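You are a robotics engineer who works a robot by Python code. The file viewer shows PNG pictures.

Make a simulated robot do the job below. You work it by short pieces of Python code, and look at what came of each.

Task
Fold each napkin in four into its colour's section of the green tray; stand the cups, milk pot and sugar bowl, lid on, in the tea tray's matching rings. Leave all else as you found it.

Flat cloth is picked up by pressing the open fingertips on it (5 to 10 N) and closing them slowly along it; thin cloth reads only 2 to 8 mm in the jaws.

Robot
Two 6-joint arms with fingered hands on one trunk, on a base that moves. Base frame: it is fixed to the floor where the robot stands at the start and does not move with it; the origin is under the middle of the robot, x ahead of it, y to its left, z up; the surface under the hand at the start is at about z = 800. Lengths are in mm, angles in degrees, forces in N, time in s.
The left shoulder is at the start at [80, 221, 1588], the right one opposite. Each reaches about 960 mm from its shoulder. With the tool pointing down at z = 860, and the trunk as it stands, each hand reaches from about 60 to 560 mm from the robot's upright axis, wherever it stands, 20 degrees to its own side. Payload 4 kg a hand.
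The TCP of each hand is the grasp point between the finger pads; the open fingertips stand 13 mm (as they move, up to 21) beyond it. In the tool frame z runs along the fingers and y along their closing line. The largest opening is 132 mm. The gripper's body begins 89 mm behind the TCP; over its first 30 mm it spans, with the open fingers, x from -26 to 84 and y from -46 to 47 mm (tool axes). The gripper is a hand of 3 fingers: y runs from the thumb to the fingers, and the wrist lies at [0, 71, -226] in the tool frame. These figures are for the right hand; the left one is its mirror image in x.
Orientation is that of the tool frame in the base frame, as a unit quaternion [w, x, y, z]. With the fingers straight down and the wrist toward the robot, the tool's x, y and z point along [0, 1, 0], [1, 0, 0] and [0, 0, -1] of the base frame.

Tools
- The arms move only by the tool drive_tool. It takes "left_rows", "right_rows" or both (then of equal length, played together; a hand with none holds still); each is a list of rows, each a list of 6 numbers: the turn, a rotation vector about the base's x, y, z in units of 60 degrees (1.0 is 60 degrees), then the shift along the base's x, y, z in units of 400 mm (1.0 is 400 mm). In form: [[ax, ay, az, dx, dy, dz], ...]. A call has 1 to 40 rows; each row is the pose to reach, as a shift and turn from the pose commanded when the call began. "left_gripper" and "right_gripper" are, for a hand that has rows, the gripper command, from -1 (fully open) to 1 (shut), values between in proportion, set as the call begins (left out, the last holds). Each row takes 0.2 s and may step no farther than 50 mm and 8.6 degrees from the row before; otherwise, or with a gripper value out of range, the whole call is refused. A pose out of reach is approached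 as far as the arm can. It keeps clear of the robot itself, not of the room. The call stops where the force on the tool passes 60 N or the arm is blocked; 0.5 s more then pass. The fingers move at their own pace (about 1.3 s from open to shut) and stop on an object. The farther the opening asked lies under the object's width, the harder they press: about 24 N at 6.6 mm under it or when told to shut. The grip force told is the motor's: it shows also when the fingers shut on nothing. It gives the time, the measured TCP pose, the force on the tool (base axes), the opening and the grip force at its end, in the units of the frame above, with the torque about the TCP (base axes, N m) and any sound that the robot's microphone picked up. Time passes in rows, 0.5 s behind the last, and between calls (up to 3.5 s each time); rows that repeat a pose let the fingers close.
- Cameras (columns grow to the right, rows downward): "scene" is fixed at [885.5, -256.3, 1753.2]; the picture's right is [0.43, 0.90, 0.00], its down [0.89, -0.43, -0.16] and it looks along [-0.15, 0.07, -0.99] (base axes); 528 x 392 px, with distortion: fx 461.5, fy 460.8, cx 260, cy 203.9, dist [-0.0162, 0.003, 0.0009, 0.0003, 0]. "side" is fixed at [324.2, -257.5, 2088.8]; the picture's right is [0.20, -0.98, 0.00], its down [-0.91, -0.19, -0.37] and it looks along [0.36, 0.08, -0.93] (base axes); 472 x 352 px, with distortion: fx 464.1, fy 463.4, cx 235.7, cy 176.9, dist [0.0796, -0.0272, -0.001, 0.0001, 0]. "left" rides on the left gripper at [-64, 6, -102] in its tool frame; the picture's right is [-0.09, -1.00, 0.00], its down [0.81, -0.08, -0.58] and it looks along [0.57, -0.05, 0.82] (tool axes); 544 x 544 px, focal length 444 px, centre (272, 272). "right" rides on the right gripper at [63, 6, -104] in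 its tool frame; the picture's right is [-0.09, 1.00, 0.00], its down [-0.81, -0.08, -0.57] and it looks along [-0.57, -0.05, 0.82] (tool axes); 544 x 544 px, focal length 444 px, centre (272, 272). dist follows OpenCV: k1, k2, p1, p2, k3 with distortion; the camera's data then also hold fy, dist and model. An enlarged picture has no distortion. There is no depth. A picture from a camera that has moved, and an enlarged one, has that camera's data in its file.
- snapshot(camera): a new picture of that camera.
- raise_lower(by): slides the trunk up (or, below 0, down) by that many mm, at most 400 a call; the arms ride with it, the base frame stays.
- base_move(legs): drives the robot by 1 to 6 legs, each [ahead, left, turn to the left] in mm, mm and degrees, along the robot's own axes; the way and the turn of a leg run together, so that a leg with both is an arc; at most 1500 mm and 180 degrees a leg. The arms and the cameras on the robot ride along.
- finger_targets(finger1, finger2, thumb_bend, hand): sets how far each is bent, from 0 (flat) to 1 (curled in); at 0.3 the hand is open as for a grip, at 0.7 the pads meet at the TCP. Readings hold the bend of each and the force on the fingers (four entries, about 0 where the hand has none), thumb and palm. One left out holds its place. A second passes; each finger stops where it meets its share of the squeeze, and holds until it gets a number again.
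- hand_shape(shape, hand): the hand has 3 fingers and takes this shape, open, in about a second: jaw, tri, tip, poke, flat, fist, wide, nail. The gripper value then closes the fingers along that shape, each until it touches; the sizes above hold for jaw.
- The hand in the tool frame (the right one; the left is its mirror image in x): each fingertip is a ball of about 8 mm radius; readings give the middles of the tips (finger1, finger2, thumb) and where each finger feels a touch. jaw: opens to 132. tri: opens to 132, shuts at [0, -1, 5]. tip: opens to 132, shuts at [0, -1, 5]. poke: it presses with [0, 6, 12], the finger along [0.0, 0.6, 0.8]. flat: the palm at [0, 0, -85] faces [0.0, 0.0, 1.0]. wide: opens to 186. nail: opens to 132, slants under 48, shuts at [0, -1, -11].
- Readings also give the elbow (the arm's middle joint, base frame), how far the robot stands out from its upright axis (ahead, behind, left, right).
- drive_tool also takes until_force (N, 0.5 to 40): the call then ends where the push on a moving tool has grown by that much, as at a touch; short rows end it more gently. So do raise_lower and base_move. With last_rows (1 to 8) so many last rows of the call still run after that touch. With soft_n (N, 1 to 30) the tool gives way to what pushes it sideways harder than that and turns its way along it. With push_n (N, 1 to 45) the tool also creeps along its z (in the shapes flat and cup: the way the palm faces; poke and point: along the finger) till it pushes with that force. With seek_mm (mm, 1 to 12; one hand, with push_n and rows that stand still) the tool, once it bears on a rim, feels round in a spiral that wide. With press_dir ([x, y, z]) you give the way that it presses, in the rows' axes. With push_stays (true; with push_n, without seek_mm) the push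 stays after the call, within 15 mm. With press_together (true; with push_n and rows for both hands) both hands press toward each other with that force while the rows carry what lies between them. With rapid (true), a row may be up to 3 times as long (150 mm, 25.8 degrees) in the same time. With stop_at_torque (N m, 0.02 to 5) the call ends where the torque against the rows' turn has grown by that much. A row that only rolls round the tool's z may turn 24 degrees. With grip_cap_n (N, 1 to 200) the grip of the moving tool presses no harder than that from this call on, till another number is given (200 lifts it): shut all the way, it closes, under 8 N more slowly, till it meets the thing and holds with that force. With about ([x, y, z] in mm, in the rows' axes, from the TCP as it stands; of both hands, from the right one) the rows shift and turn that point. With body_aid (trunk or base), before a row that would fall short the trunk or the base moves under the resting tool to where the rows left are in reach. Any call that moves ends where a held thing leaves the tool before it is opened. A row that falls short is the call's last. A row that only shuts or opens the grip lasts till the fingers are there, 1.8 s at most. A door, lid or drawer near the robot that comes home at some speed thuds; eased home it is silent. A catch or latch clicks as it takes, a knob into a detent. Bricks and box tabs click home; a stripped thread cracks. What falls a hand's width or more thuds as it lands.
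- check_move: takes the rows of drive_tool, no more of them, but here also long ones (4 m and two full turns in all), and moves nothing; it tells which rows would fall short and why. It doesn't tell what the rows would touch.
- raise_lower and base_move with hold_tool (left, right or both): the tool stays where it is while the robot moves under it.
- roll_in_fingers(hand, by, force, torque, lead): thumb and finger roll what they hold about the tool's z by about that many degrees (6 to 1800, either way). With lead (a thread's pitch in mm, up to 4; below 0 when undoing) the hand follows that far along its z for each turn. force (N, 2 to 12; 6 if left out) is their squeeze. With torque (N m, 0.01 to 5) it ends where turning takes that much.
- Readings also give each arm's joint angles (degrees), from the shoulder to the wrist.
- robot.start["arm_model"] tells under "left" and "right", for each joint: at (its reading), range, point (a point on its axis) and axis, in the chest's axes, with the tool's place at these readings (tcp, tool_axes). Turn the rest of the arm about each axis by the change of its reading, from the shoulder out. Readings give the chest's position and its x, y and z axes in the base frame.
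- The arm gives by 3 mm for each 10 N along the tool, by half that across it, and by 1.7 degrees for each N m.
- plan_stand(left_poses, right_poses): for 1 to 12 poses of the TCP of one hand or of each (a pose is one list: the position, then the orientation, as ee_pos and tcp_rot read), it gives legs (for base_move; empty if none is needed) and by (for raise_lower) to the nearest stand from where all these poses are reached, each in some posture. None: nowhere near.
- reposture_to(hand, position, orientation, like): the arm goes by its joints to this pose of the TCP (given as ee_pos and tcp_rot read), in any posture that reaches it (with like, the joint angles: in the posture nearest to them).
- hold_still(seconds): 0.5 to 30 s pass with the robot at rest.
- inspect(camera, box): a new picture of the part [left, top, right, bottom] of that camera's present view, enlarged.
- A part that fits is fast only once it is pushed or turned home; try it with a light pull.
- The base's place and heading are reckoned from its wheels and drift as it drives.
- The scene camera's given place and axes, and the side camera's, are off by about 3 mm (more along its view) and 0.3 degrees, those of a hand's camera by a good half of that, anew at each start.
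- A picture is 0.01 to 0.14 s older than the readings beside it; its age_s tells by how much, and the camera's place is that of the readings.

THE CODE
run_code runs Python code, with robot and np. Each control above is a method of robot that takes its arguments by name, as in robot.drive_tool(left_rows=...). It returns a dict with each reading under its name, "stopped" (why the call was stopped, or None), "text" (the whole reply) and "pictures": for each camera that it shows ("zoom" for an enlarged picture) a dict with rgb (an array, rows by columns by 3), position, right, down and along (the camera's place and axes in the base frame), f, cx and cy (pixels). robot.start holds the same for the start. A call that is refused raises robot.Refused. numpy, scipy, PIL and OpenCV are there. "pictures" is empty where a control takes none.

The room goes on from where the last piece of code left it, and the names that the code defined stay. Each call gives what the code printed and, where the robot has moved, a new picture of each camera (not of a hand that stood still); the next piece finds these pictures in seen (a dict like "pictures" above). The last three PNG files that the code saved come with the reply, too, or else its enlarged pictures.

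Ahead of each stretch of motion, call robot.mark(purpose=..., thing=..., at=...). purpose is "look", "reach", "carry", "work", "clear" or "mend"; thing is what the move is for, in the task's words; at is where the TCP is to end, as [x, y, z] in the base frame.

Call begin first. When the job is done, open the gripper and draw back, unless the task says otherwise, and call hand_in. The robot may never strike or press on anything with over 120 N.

Request:
begin()

```text
The code runs in /workdir/runs/start0.
time_s: 0.0
left_ee_pos: [564.5, 63.0, 932.0]
left_tcp_rot: [-0.001, 0.707, 0.707, 0.001]
left_ft_force: [0.0, 0.0, 0.0]
left_ft_torque: [0.0, 0.0, 0.0]
left_opening: 131.8
left_grip_force: 0.0
left_shape: jaw
left_bend: [0.3, 0.3, 0.3]
left_finger forces: [0.0, 0.0, 0.0, 0.1, 0.0, 0.0]
left_fingertips: [[-13.0, 74.1, 4.6], [12.2, 74.0, 5.5], [0.6, -74.3, 4.5]]
left_joint angles: [-15.9, 40.9, 0.0, 25.9, 10.4, -105.3, 15.1]
left_elbow: [344.0, 146.0, 1329.0]
right_ee_pos: [456.8, -461.5, 931.4]
right_tcp_rot: [0.0, 0.707, 0.708, 0.0]
right_ft_force: [0.0, 0.0, 0.0]
right_ft_torque: [0.0, 0.0, 0.0]
right_opening: 131.8
right_grip_force: 0.1
right_shape: jaw
right_bend: [0.3, 0.3, 0.3]
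right_finger forces: [0.0, 0.0, 0.0, 0.1, 0.1, 0.1]
right_fingertips: [[11.9, 74.3, 4.7], [-12.4, 74.4, 5.2], [0.2, -75.2, 4.0]]
right_joint angles: [28.3, 21.6, 0.0, 59.0, -19.8, -115.4, -31.3]
right_elbow: [232.0, -303.0, 1253.0]
trunk travel left (down, up): [-840.0, 0.0]
robot x, y, heading: [2.3, -1.5, -0.0]
stands out: [700.0, 290.0, 310.0, 520.0]
chest position: [4.8, -1.7, 1587.4]
chest axes: [[1.0, 0.0, -0.003], [0.0, 1.0, 0.0011], [0.003, -0.0011, 1.0]]
at 0 s; pictures: scene, right, left, side
```

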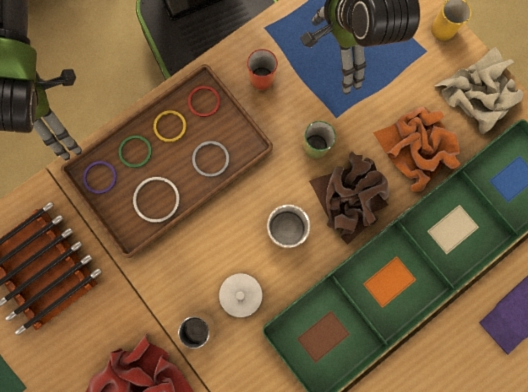

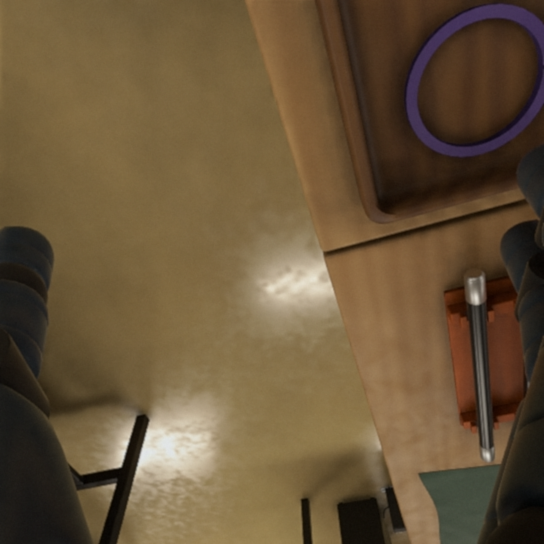

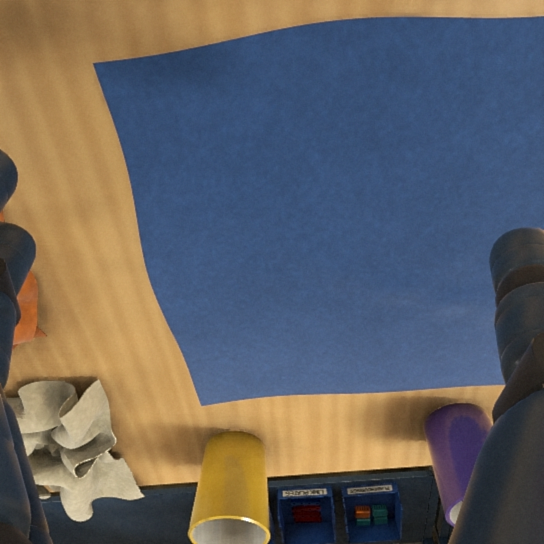

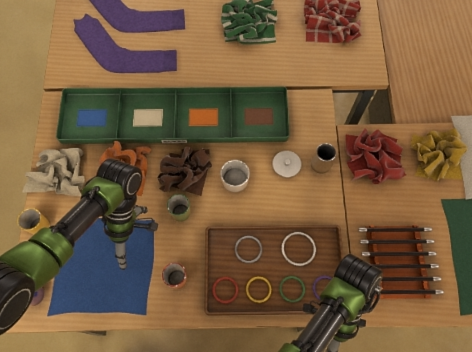

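```python
import numpy as np, cv2, os
from PIL import Image
print(os.getcwd())
print(robot.start.keys())
for k,v in robot.start['pictures'].items():
    print(k, {a:b for a,b in v.items() if a!='rgb'}, v['rgb'].shape)
print(robot.start['arm_model'])
def save(p,name,s=1):
    im=p['rgb'] if isinstance(p,dict) else p
    im=Image.fromarray(np.asarray(im).astype(np.uint8))
    if s!=1: im=im.resize((int(im.width*s),int(im.height*s)),Image.LANCZOS)
    im.save(name)
r=robot.inspect(camera='side',box=[0,0,472,352])
print({a:b for a,b in r['pictures']['zoom'].items() if a!='rgb'}, r['pictures']['zoom']['rgb'].shape)
save(r['pictures']['zoom'],'a.png')
r=robot.inspect(camera='scene',box=[0,0,528,392])
save(r['pictures']['zoom'],'b.png')
```

```text
/workdir/runs/start0
dict_keys(['stopped', 'text', 'time_s', 'left_ee_pos', 'left_tcp_rot', 'left_ft_force', 'left_ft_torque', 'left_opening', 'left_grip_force', 'left_shape', 'left_bend', 'left_finger forces', 'left_fingertips', 'left_joint angles', 'left_elbow', 'right_ee_pos', 'right_tcp_rot', 'right_ft_force', 'right_ft_torque', 'right_opening', 'right_grip_force', 'right_shape', 'right_bend', 'right_finger forces', 'right_fingertips', 'right_joint angles', 'right_elbow', 'trunk travel left (down, up)', 'robot x, y, heading', 'stands out', 'chest position', 'chest axes', 'pictures', 'arm_model'])
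scene {'position': array([ 885.5, -256.3, 1753.2]), 'right': array([0.4317, 0.902 , 0.    ]), 'down': array([ 0.89  , -0.4259, -0.1626]), 'along': array([-0.1467,  0.0702, -0.9867]), 'f': 461.5, 'cx': 260.0, 'cy': 203.9, 'fy': 460.8, 'dist': array([-0.0162,  0.003 ,  0.0009,  0.0003,  0.    ]), 'model': 'radial', 'age_s': 0.054} (392, 528, 3)
right {'position': array([ 462.4, -398.5, 1036.1]), 'right': array([ 0.996 , -0.0896,  0.0013]), 'down': array([-0.0741, -0.8147,  0.5752]), 'along': array([-0.0506, -0.5729, -0.8181]), 'f': 443.7, 'cx': 272.0, 'cy': 272.0, 'age_s': 0.023} (544, 544, 3)
left {'position': array([ 5.6980e+02, -9.0000e-01,  1.0346e+03]), 'right': array([-9.956e-01, -9.340e-02,  1.000e-04]), 'down': array([-0.0762,  0.8137,  0.5763]), 'along': array([-0.0539,  0.5737, -0.8172]), 'f': 443.7, 'cx': 272.0, 'cy': 272.0, 'age_s': 0.031} (544, 544, 3)
side {'position': array([ 324.2, -257.5, 2088.8]), 'right': array([ 0.2032, -0.9791,  0.    ]), 'down': array([-0.9088, -0.1886, -0.3722]), 'along': array([ 0.3645,  0.0756, -0.9281]), 'f': 464.1, 'cx': 235.7, 'cy': 176.9, 'fy': 463.4, 'dist': array([ 0.0796, -0.0272, -0.001 ,  0.0001,  0.    ]), 'model': 'radial', 'age_s': 0.088} (352, 472, 3)
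{'left': {'at': [-15.87, 40.93, 0.0, 25.88, 10.45, -105.34, 15.09], 'range': [[-107.0, 107.0], [-66.0, 124.0], [0.0, 0.0], [2.0, 147.0], [-164.0, 164.0], [-115.0, 115.0], [-172.0, 172.0]], 'point': [[74.9, 222.6, 103.7], [75.2, 222.5, 0.1], [146.4, 202.3, -84.6], [339.9, 147.2, -257.5], [422.5, 123.7, -335.2], [628.4, 65.1, -426.1], [583.7, 65.1, -479.9]], 'axis': [[-0.003, 0.0011, 1.0], [-0.2735, -0.9619, 0.0002], [0.0, 0.0, 0.0], [-0.2735, -0.9619, 0.0002], [-0.8853, 0.2518, 0.3909], [-0.2008, -0.9653, 0.1671], [0.6387, 0.0004, 0.7695]], 'slides': [False, False, False, False, False, False, False], 'tcp': [558.9, 65.0, -652.1], 'tool_axes': [[0.0005, 1.0, -0.0009], [1.0, -0.0005, 0.0054], [0.0054, -0.0009, -1.0]]}, 'right': {'at': [28.33, 21.57, 0.0, 59.01, -19.78, -115.4, -31.34], 'range': [[-107.0, 107.0], [-66.0, 124.0], [0.0, 0.0], [2.0, 147.0], [-164.0, 164.0], [-115.0, 115.0], [-172.0, 172.0]], 'point': [[74.9, -219.0, 104.2], [75.2, -219.1, 0.6], [111.9, -238.9, -103.9], [228.6, -301.6, -333.6], [318.4, -350.0, -388.7], [520.4, -458.9, -426.0], [475.8, -459.1, -479.9]], 'axis': [[0.003, -0.0011, -1.0], [-0.4745, -0.8803, -0.0005], [0.0, 0.0, 0.0], [-0.4745, -0.8803, -0.0005], [0.8689, -0.4683, -0.1606], [-0.3987, -0.8542, 0.3336], [-0.6377, -0.0032, -0.7703]], 'slides': [False, False, False, False, False, False, False], 'tcp': [451.2, -459.6, -652.1], 'tool_axes': [[-0.0023, 1.0, -0.0022], [1.0, 0.0023, 0.0066], [0.0066, -0.0022, -1.0]]}}
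{'position': array([ 324.2, -257.5, 2088.8]), 'right': array([ 0.2032, -0.9791,  0.    ]), 'down': array([-0.9088, -0.1886, -0.3722]), 'along': array([ 0.3645,  0.0756, -0.9281]), 'f': 466.8, 'cx': 235.7, 'cy': 176.0, 'age_s': 0.088} (351, 472, 3)
at 0 s; pictures: a.png, b.png
```

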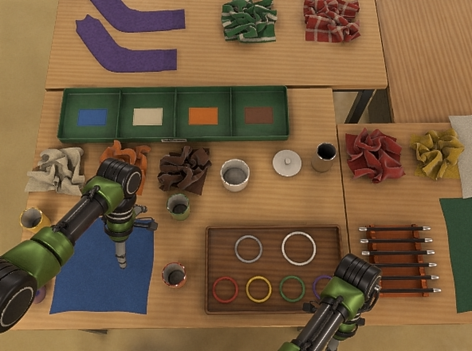

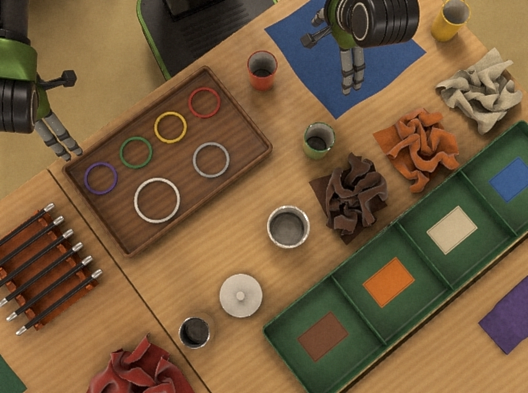

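```python
def zoom(cam,box,name=None,s=2):
    r=robot.inspect(camera=cam,box=[int(b) for b in box])
    p=r['pictures']['zoom']
    if name: save(p,name,s)
    return p
z1=zoom('side',[10,70,170,200],'a.png')
z2=zoom('side',[140,70,350,230],'b.png')
z3=zoom('side',[0,190,200,340],'c.png')
print(z1['rgb'].shape,z1['f'])
```

```text
(351, 472, 3) 1257.8
at 0 s; pictures: a.png, b.png, c.png
```

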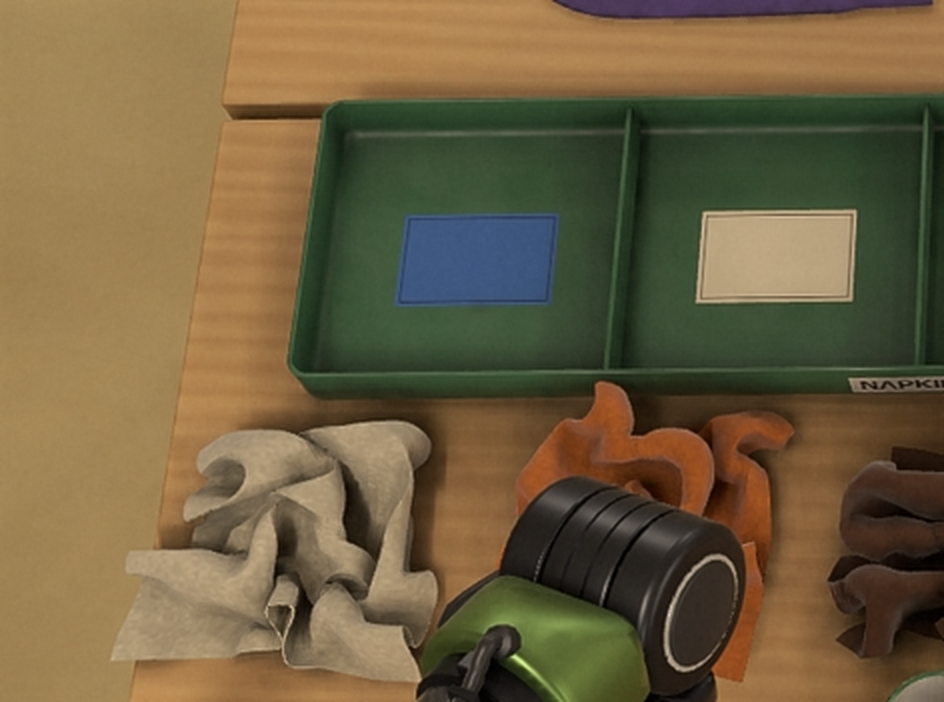

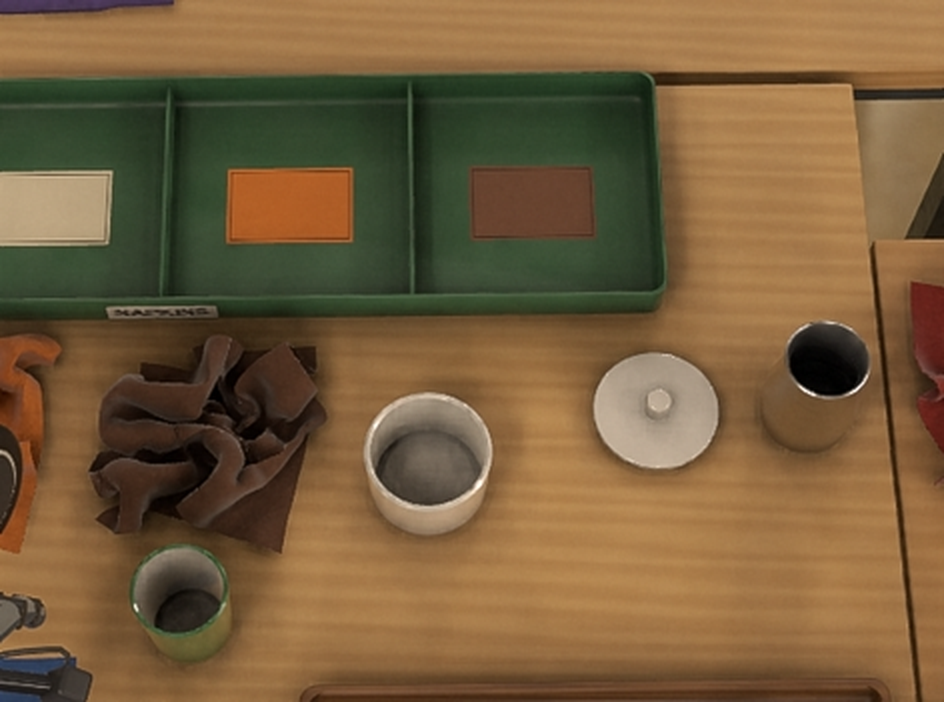

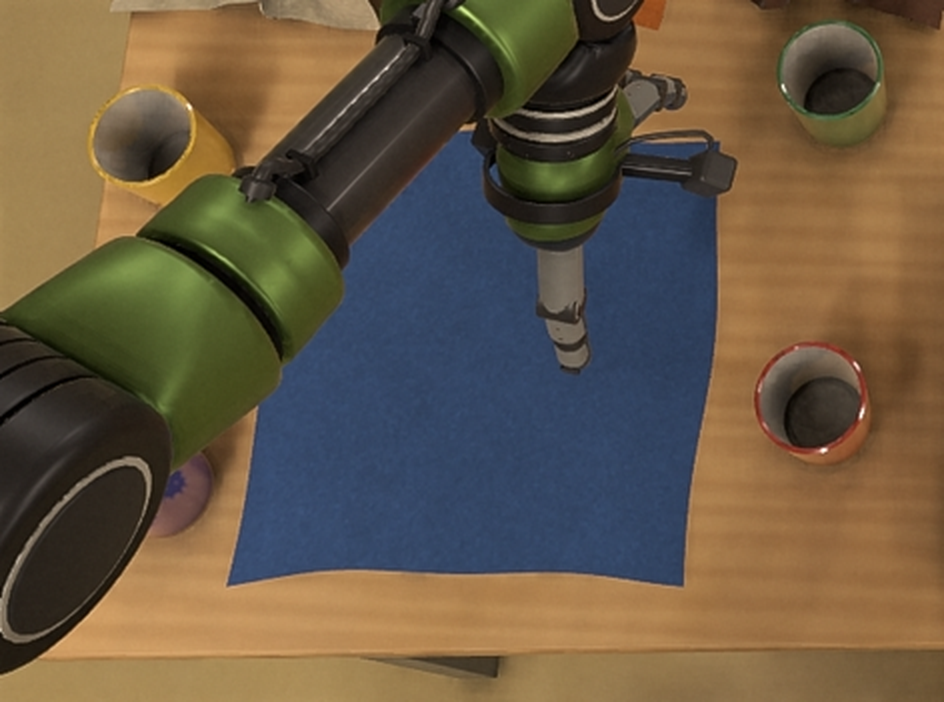

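```python
from scipy.spatial.transform import Rotation as Rot
from scipy.optimize import least_squares
def ray(p,u,v):
    fx=p['f']; fy=p.get('fy',fx)
    if 'dist' in p and p['dist'] is not None:
        K=np.array([[fx,0,p['cx']],[0,fy,p['cy']],[0,0,1.]])
        x,y=cv2.undistortPoints(np.array([[[u,v]]],float),K,np.array(p['dist'],float))[0,0]
    else:
        x=(u-p['cx'])/fx; y=(v-p['cy'])/fy
    d=np.array(p['along'])+x*np.array(p['right'])+y*np.array(p['down'])
    return np.array(p['position'],float),d/np.linalg.norm(d)
def onz(p,u,v,z=800):
    o,d=ray(p,u,v); return o+d*(z-o[2])/d[2]
def proj(p,P):
    P=np.atleast_2d(np.array(P,float))-np.array(p['position'])
    Z=P@np.array(p['along']); x=P@np.array(p['right'])/Z; y=P@np.array(p['down'])/Z
    if 'dist' in p and p['dist'] is not None:
        k1,k2,p1,p2,k3=p['dist']; r2=x*x+y*y; g=1+k1*r2+k2*r2**2+k3*r2**3
        x,y=x*g+2*p1*x*y+p2*(r2+2*x*x), y*g+p1*(r2+2*y*y)+2*p2*x*y
    return np.stack([p['cx']+p['f']*x,p['cy']+p.get('fy',p['f'])*y],-1)
def tri(obs):
    A=np.zeros((3,3));b=np.zeros(3);R=[]
    for p,u,v in obs:
        o,d=ray(p,u,v); M=np.eye(3)-np.outer(d,d); A+=M; b+=M@o; R.append((o,M))
    X=np.linalg.solve(A,b)
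    return X,[round(float(np.linalg.norm(M@(X-o))),1) for o,M in R]
def ortho(p,x0,x1,y0,y1,z=800,s=1.0,grid=50,name=None):
    # up = +x, left = +y
    H=int((x1-x0)*s);W=int((y1-y0)*s)
    xs=x1-(np.arange(H)+.5)/s; ys=y1-(np.arange(W)+.5)/s
    X,Y=np.meshgrid(xs,ys,indexing='ij')
    P=np.stack([X.ravel(),Y.ravel(),np.full(X.size,z)],-1)
    uv=proj(p,P).reshape(H,W,2).astype(np.float32)
    behind=((P-np.array(p['position']))@np.array(p['along'])<=1).reshape(H,W)
    uv[behind]=-10
    im=cv2.remap(np.ascontiguousarray(p['rgb']).astype(np.uint8),uv[...,0],uv[...,1],cv2.INTER_CUBIC)
    if grid:
        ov=im.copy()
        for x in range(int(np.ceil(x0/grid))*grid,int(x1)+1,grid):
            r=int((x1-x)*s); cv2.line(ov,(0,r),(W,r),(255,255,255),1)
        for y in range(int(np.ceil(y0/grid))*grid,int(y1)+1,grid):
            c=int((y1-y)*s); cv2.line(ov,(c,0),(c,H),(255,255,255),1)
        im=cv2.addWeighted(ov,.25,im,.75,0)
        for x in range(int(np.ceil(x0/grid))*grid,int(x1)+1,grid):
            r=int((x1-x)*s); cv2.putText(im,str(x),(2,r-2),0,.4,(255,255,255),1,cv2.LINE_AA)
        for y in range(int(np.ceil(y0/grid))*grid,int(y1)+1,grid):
            c=int((y1-y)*s); cv2.putText(im,str(y),(c+2,12),0,.4,(255,255,255),1,cv2.LINE_AA)
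    if name: save(im,name)
    return im
S=robot.start['pictures']
ortho(S['side'],300,1300,-800,500,800,0.9,100,'a.png')
ortho(S['scene'],300,1300,-800,500,800,0.9,100,'b.png')
```

```text
at 0 s; pictures: a.png, b.png
```

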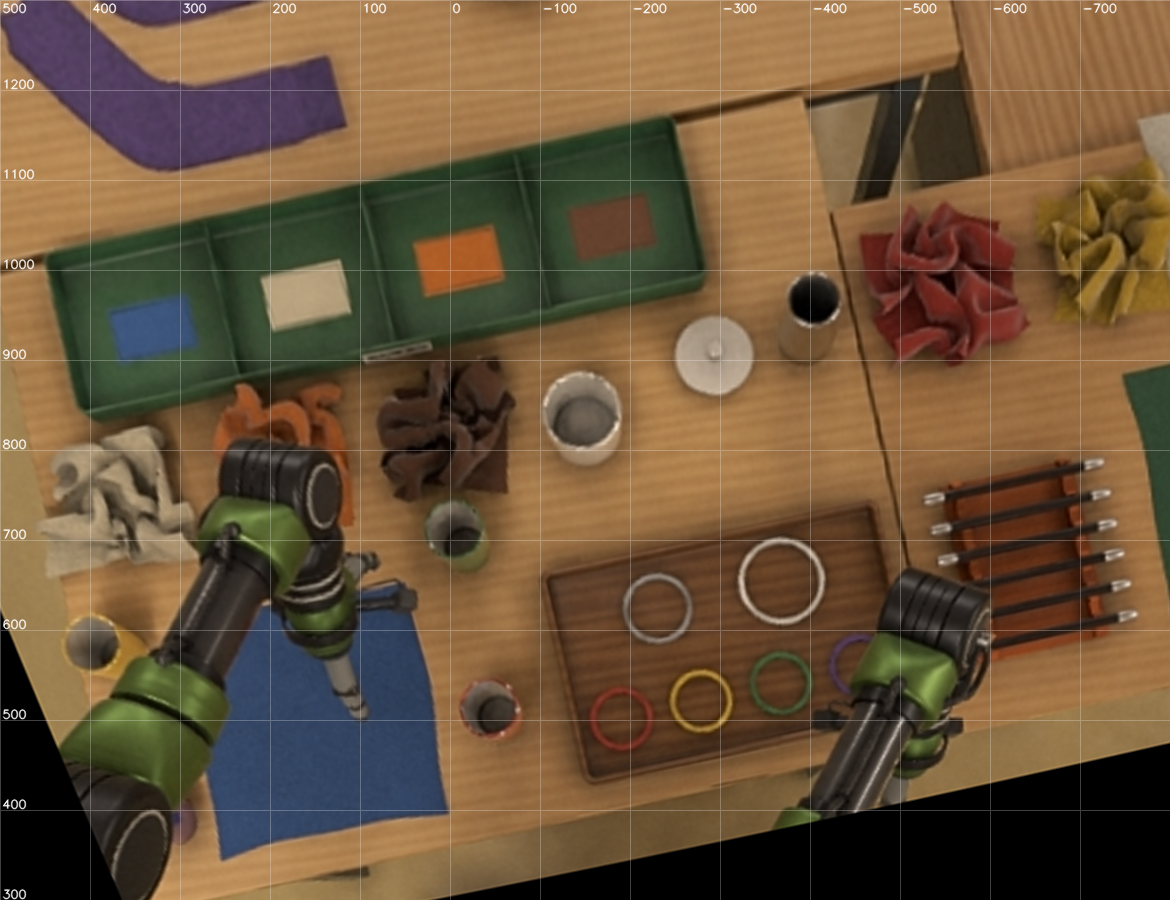

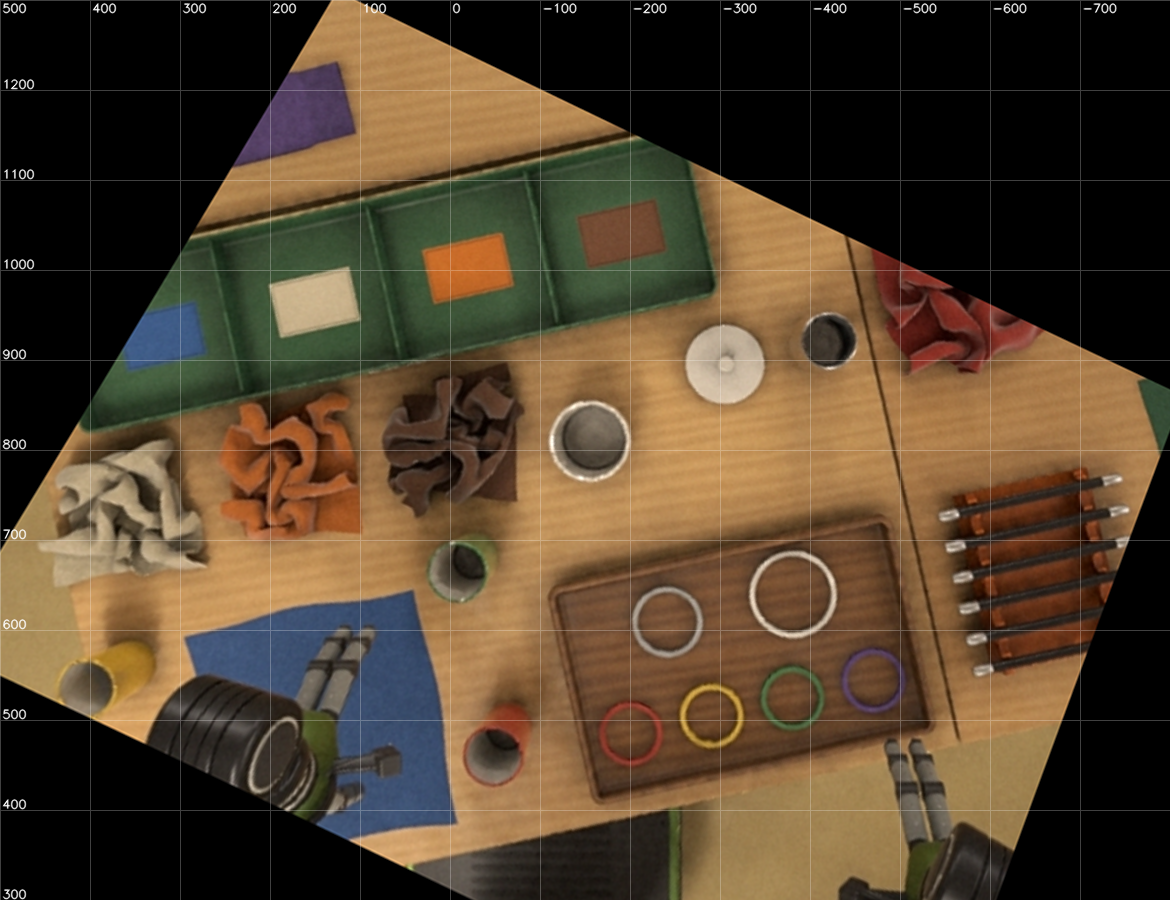

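```python
def mosaic(cam,x0,x1,y0,y1,z=800,s=2.0,tile=None):
    # sharp ortho from enlarged tiles
    base=S[cam]; Hh,Ww=base['rgb'].shape[:2]
    tw=tile or Ww/4.; th=tw*Hh/Ww
    c=proj(base,[[x0,y0,z],[x0,y1,z],[x1,y0,z],[x1,y1,z]])
    u0,v0=np.clip(c.min(0),0,[Ww,Hh]);u1,v1=np.clip(c.max(0),0,[Ww,Hh])
    nu=max(1,int(np.ceil((u1-u0-tw)/(tw*.85)))+1); nv=max(1,int(np.ceil((v1-v0-th)/(th*.85)))+1)
    T=[]
    for a in np.linspace(u0,max(u0,u1-tw),nu):
        for b in np.linspace(v0,max(v0,v1-th),nv):
            a=min(a,Ww-tw);b=min(b,Hh-th)
            T.append(zoom(cam,[a,b,a+tw,b+th]))
    return T
def ortho_t(T,x0,x1,y0,y1,z=800,s=2.0,grid=50,name=None,ang=0):
    H=int((x1-x0)*s);W=int((y1-y0)*s)
    xs=x1-(np.arange(H)+.5)/s; ys=y1-(np.arange(W)+.5)/s
    X,Y=np.meshgrid(xs,ys,indexing='ij')
    ca,sa=np.cos(np.radians(ang)),np.sin(np.radians(ang))
    P=np.stack([(ca*X-sa*Y).ravel(),(sa*X+ca*Y).ravel(),np.full(X.size,z)],-1)
    acc=np.zeros((H,W,3));ws=np.zeros((H,W))
    for p in T:
        uv=proj(p,P).reshape(H,W,2).astype(np.float32)
        h,w=p['rgb'].shape[:2]
        wt=np.clip(np.minimum(np.minimum(uv[...,0],w-1-uv[...,0]),np.minimum(uv[...,1],h-1-uv[...,1]))-1,0,30)
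        wt[((P-np.array(p['position']))@np.array(p['along'])<=1).reshape(H,W)]=0
        if wt.max()==0: continue
        im=cv2.remap(np.ascontiguousarray(p['rgb']).astype(np.uint8),uv[...,0],uv[...,1],cv2.INTER_CUBIC)
        acc+=im*wt[...,None];ws+=wt
    im=(acc/np.maximum(ws,1e-6)[...,None]).astype(np.uint8)
    if grid:
        ov=im.copy()
        gx=range(int(np.ceil(x0/grid))*grid,int(x1)+1,grid); gy=range(int(np.ceil(y0/grid))*grid,int(y1)+1,grid)
        for x in gx: r=int((x1-x)*s); cv2.line(ov,(0,r),(W,r),(255,255,255),1)
        for y in gy: c=int((y1-y)*s); cv2.line(ov,(c,0),(c,H),(255,255,255),1)
        im=cv2.addWeighted(ov,.25,im,.75,0)
        for x in gx: r=int((x1-x)*s); cv2.putText(im,str(x),(2,r-2),0,.4,(255,255,255),1,cv2.LINE_AA)
        for y in gy: c=int((y1-y)*s); cv2.putText(im,str(y),(c+2,12),0,.4,(255,255,255),1,cv2.LINE_AA)
    if name: save(im,name)
    return im
Tside0=mosaic('side',280,1200,-600,500,tile=100)
Tscene0=mosaic('scene',280,1200,-600,500,tile=110)
print(len(Tside0),len(Tscene0))
ortho_t(Tside0,380,1020,-560,40,800,1.8,50,'a.png')
ortho_t(Tscene0,380,1020,-560,40,800,1.8,50,'b.png')
ortho_t([S['left']],300,800,-50,500,800,1.8,50,'c.png')
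```

```text
25 36
at 0 s; pictures: a.png, b.png, c.png
```

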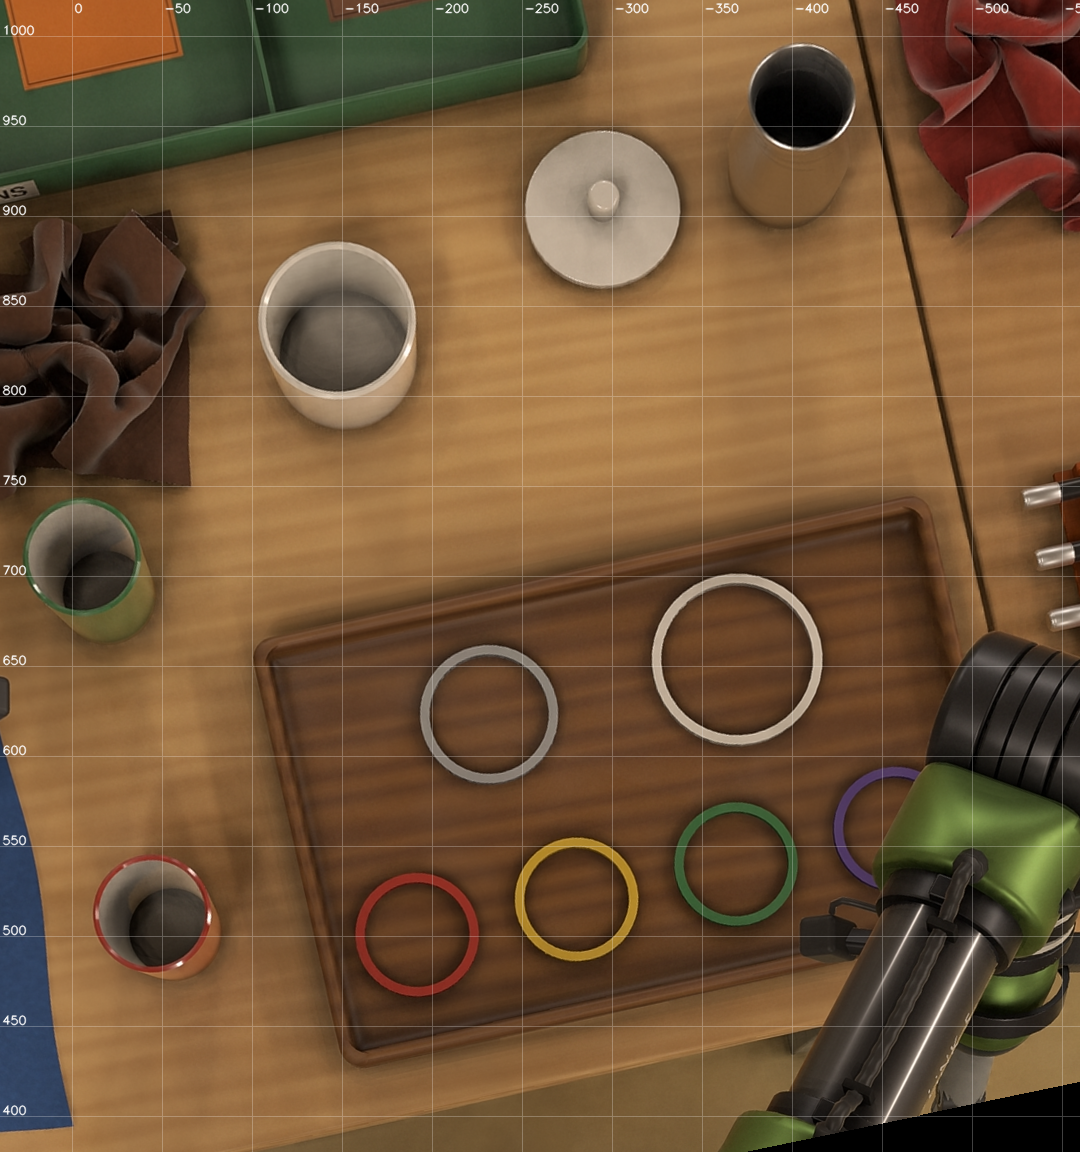

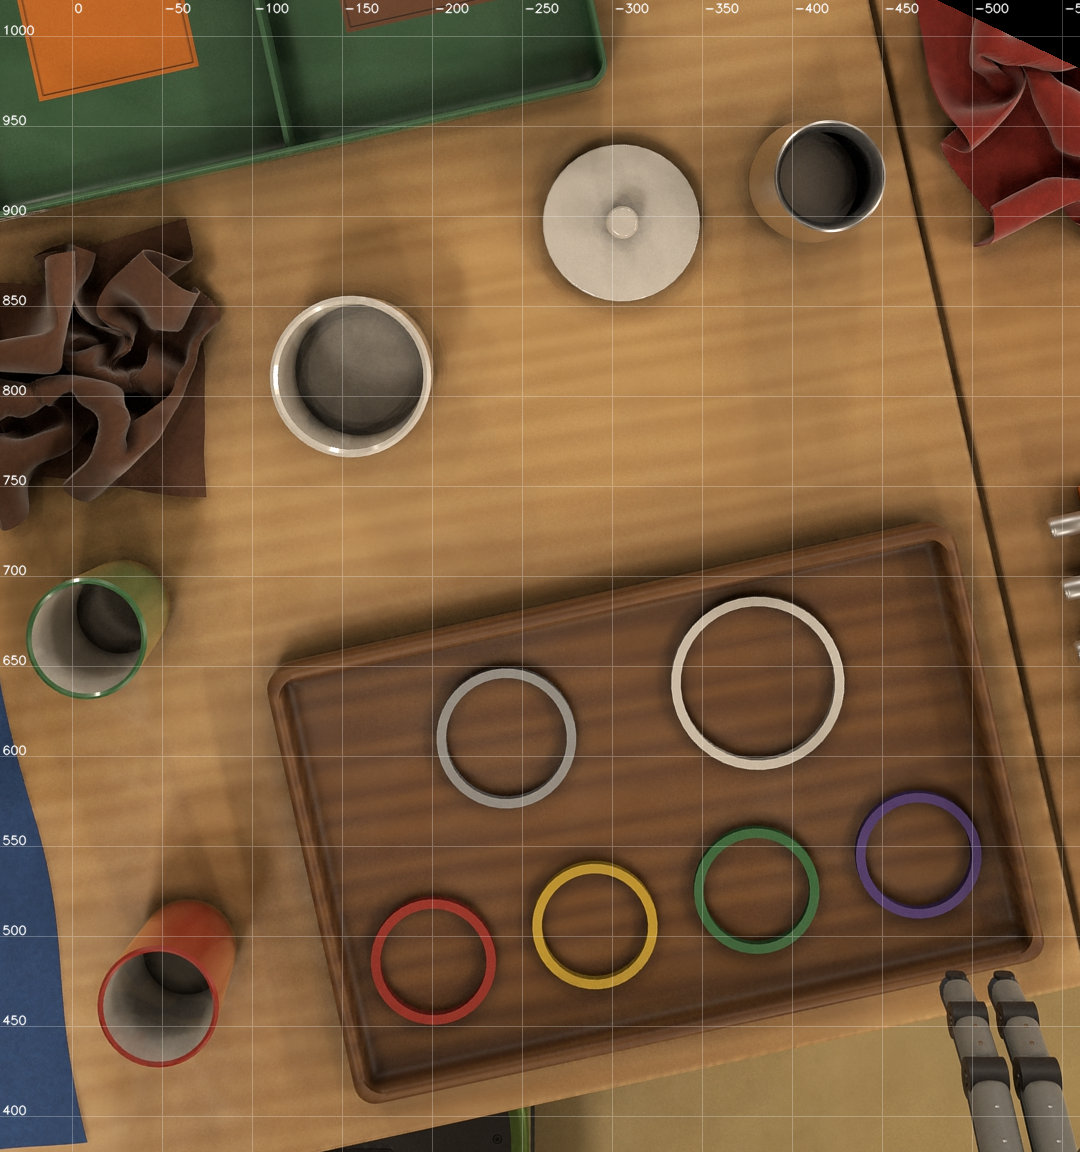

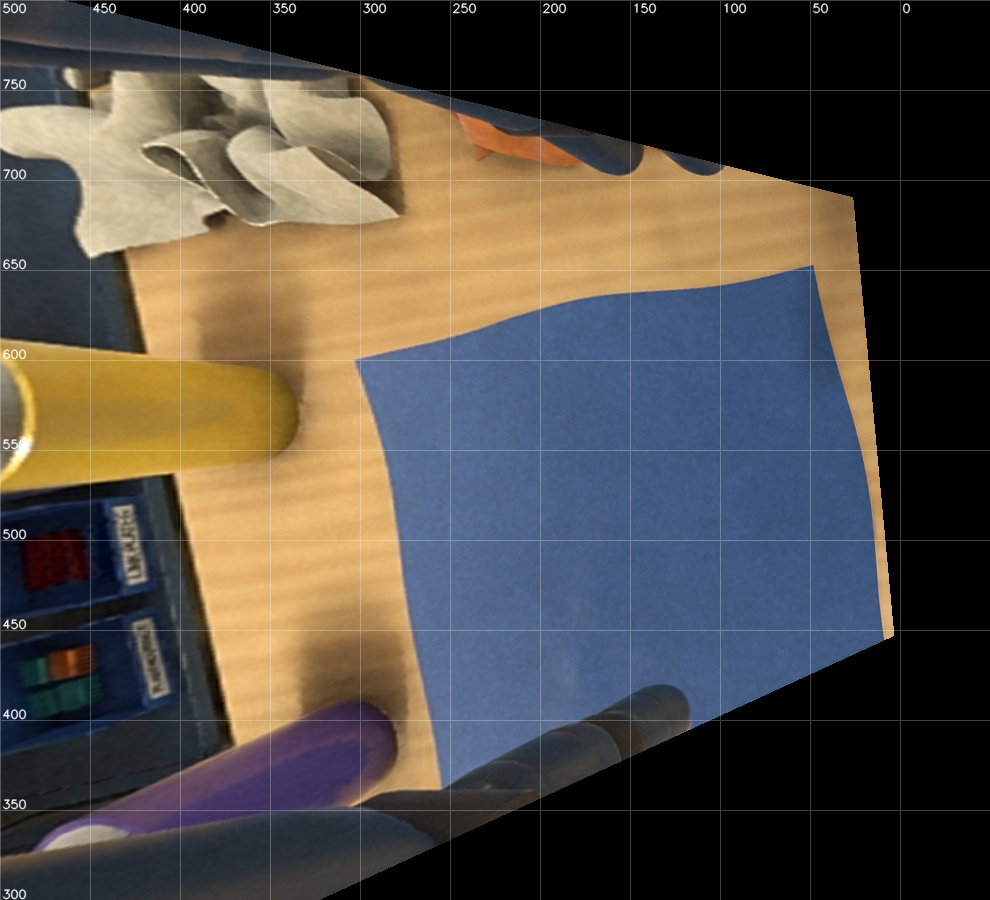

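```python
def fitcircle(T,c,r,z=800,band=4,sign=0,s=4.0,angs=None,ret=False):
    # edge-based circle fit in the ortho picture at height z
    m=r+band+8
    im=ortho_t(T,c[0]-m,c[0]+m,c[1]-m,c[1]+m,z,s,0).astype(np.float32)
    im=cv2.GaussianBlur(im,(0,0),1.5)
    cc=np.array(c[:2],float);rr=r
    for it in range(3):
        pts=[]
        A=np.radians(angs if angs is not None else np.arange(0,360,4))
        ts=np.arange(-band,band+.01,.1)
        for a in A:
            X=cc[0]+(rr+ts)*np.cos(a);Y=cc[1]+(rr+ts)*np.sin(a)
            u=((c[1]+m-Y)*s-.5).astype(np.float32);v=((c[0]+m-X)*s-.5).astype(np.float32)
            pr=cv2.remap(im,u[None],v[None],cv2.INTER_LINEAR)[0]
            g=np.linalg.norm(np.gradient(pr,axis=0),axis=1)
            if sign: g=sign*np.gradient(pr.sum(1))
            i=np.argmax(g); pts.append([X[i],Y[i]])
        pts=np.array(pts)
        f=least_squares(lambda q:np.linalg.norm(pts-q[:2],axis=1)-q[2],[*cc,rr],loss='cauchy',f_scale=.3)
        cc=f.x[:2];rr=f.x[2]; band=max(1.5,band*.6)
    return np.array([*cc,rr,np.median(np.abs(f.fun))]).round(2)
rs={'red':((501,-191.5),(486,-200.5),34),'yellow':((520.5,-280),(505.5,-290.5),34),'green':((540,-369),(525.5,-380),34),'purple':((560,-457),(545,-470),34),'grey':((623.5,-231.5),(610,-241),38),'white':((653.5,-369.5),(640.5,-381),47)}
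RG={}
for k,(a,b,r) in rs.items():
    RG[k]=(fitcircle(Tside0,a,r,band=2.5,angs=np.arange(20,170,3) if k=='purple' else None),fitcircle(Tscene0,b,r+.5,band=2.5)); print(k,*RG[k])
ortho_t([S['right']],430,650,-650,-400,800,4,50,'a.png')
ortho_t(Tscene0,430,650,-650,-400,800,4,50,'b.png')
ortho_t(Tside0,800,1200,-300,470,800,1.5,50,'c.png')
```

```text
red [ 5.0079e+02 -1.9177e+02  3.4230e+01  1.0000e-02] [ 4.8557e+02 -2.0076e+02  3.4730e+01  7.0000e-02]
yellow [ 5.2037e+02 -2.8036e+02  3.4300e+01  9.0000e-02] [ 5.0522e+02 -2.9053e+02  3.4790e+01  2.0000e-02]
green [ 5.4006e+02 -3.6899e+02  3.4240e+01  7.0000e-02] [ 5.2491e+02 -3.8045e+02  3.4810e+01  8.0000e-02]
purple [ 5.5966e+02 -4.5777e+02  3.4390e+01  3.0000e-02] [ 5.4456e+02 -4.7047e+02  3.4840e+01  9.0000e-02]
grey [ 6.2322e+02 -2.3174e+02  3.8360e+01  3.0000e-02] [ 6.0973e+02 -2.4135e+02  3.8830e+01  1.0000e-02]
white [ 6.5381e+02 -3.6959e+02  4.7420e+01  7.0000e-02] [ 6.4042e+02 -3.8107e+02  4.8100e+01  9.0000e-02]
at 0 s; pictures: a.png, b.png, c.png
```

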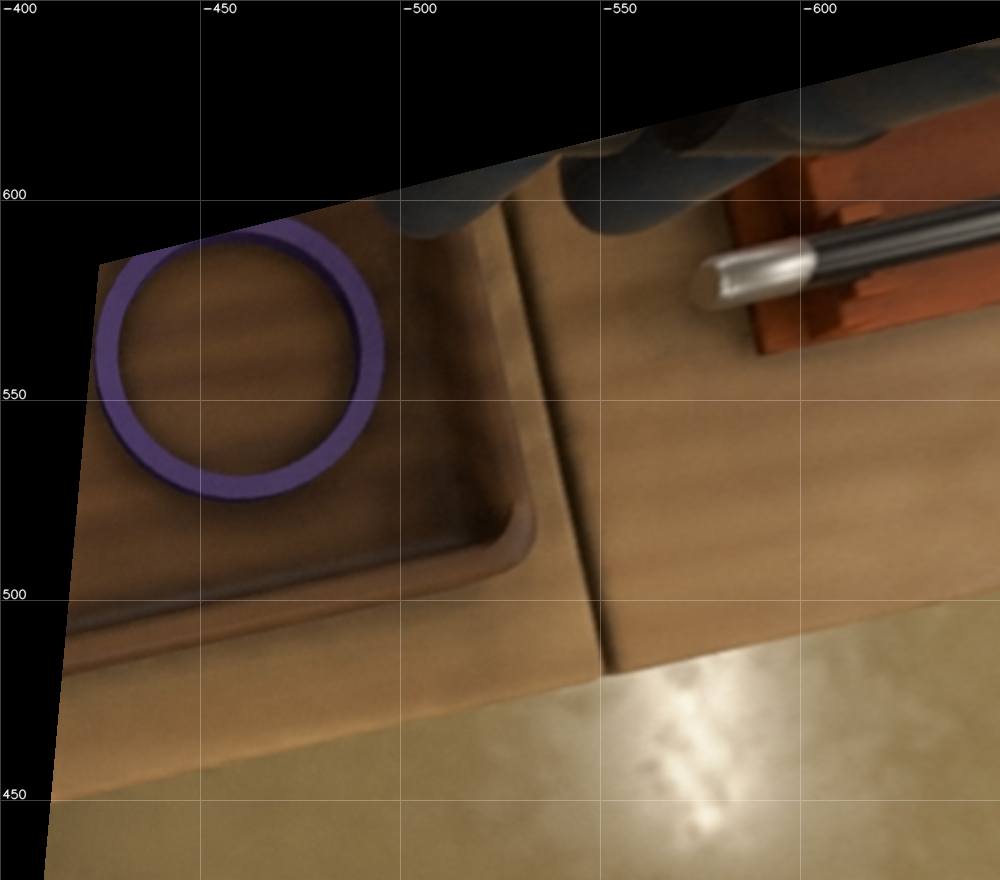

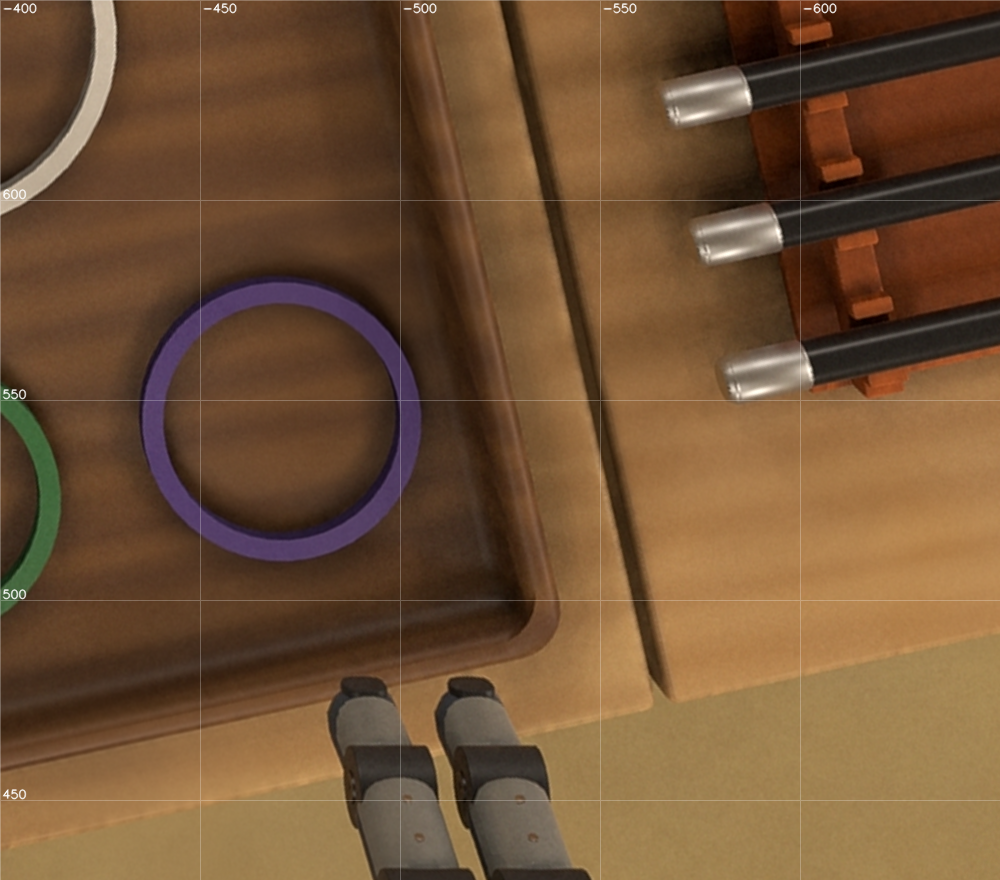

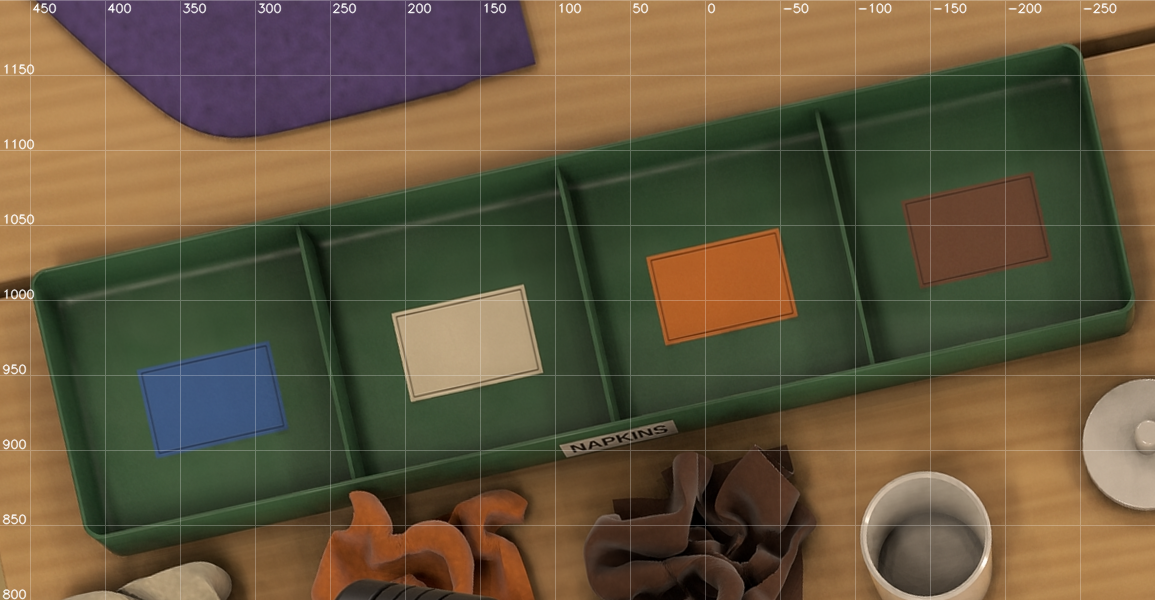

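```python
np.set_printoptions(suppress=True,precision=2,linewidth=160)
ortho_t(Tside0,300,900,-100,500,800,1.8,50,'a.png')
ortho_t(Tscene0,300,900,-100,500,800,1.8,50,'b.png')
ortho_t(Tscene0,800,1200,-300,470,800,1.5,50,'c.png')
```

```text
at 0 s; pictures: a.png, b.png, c.png
```

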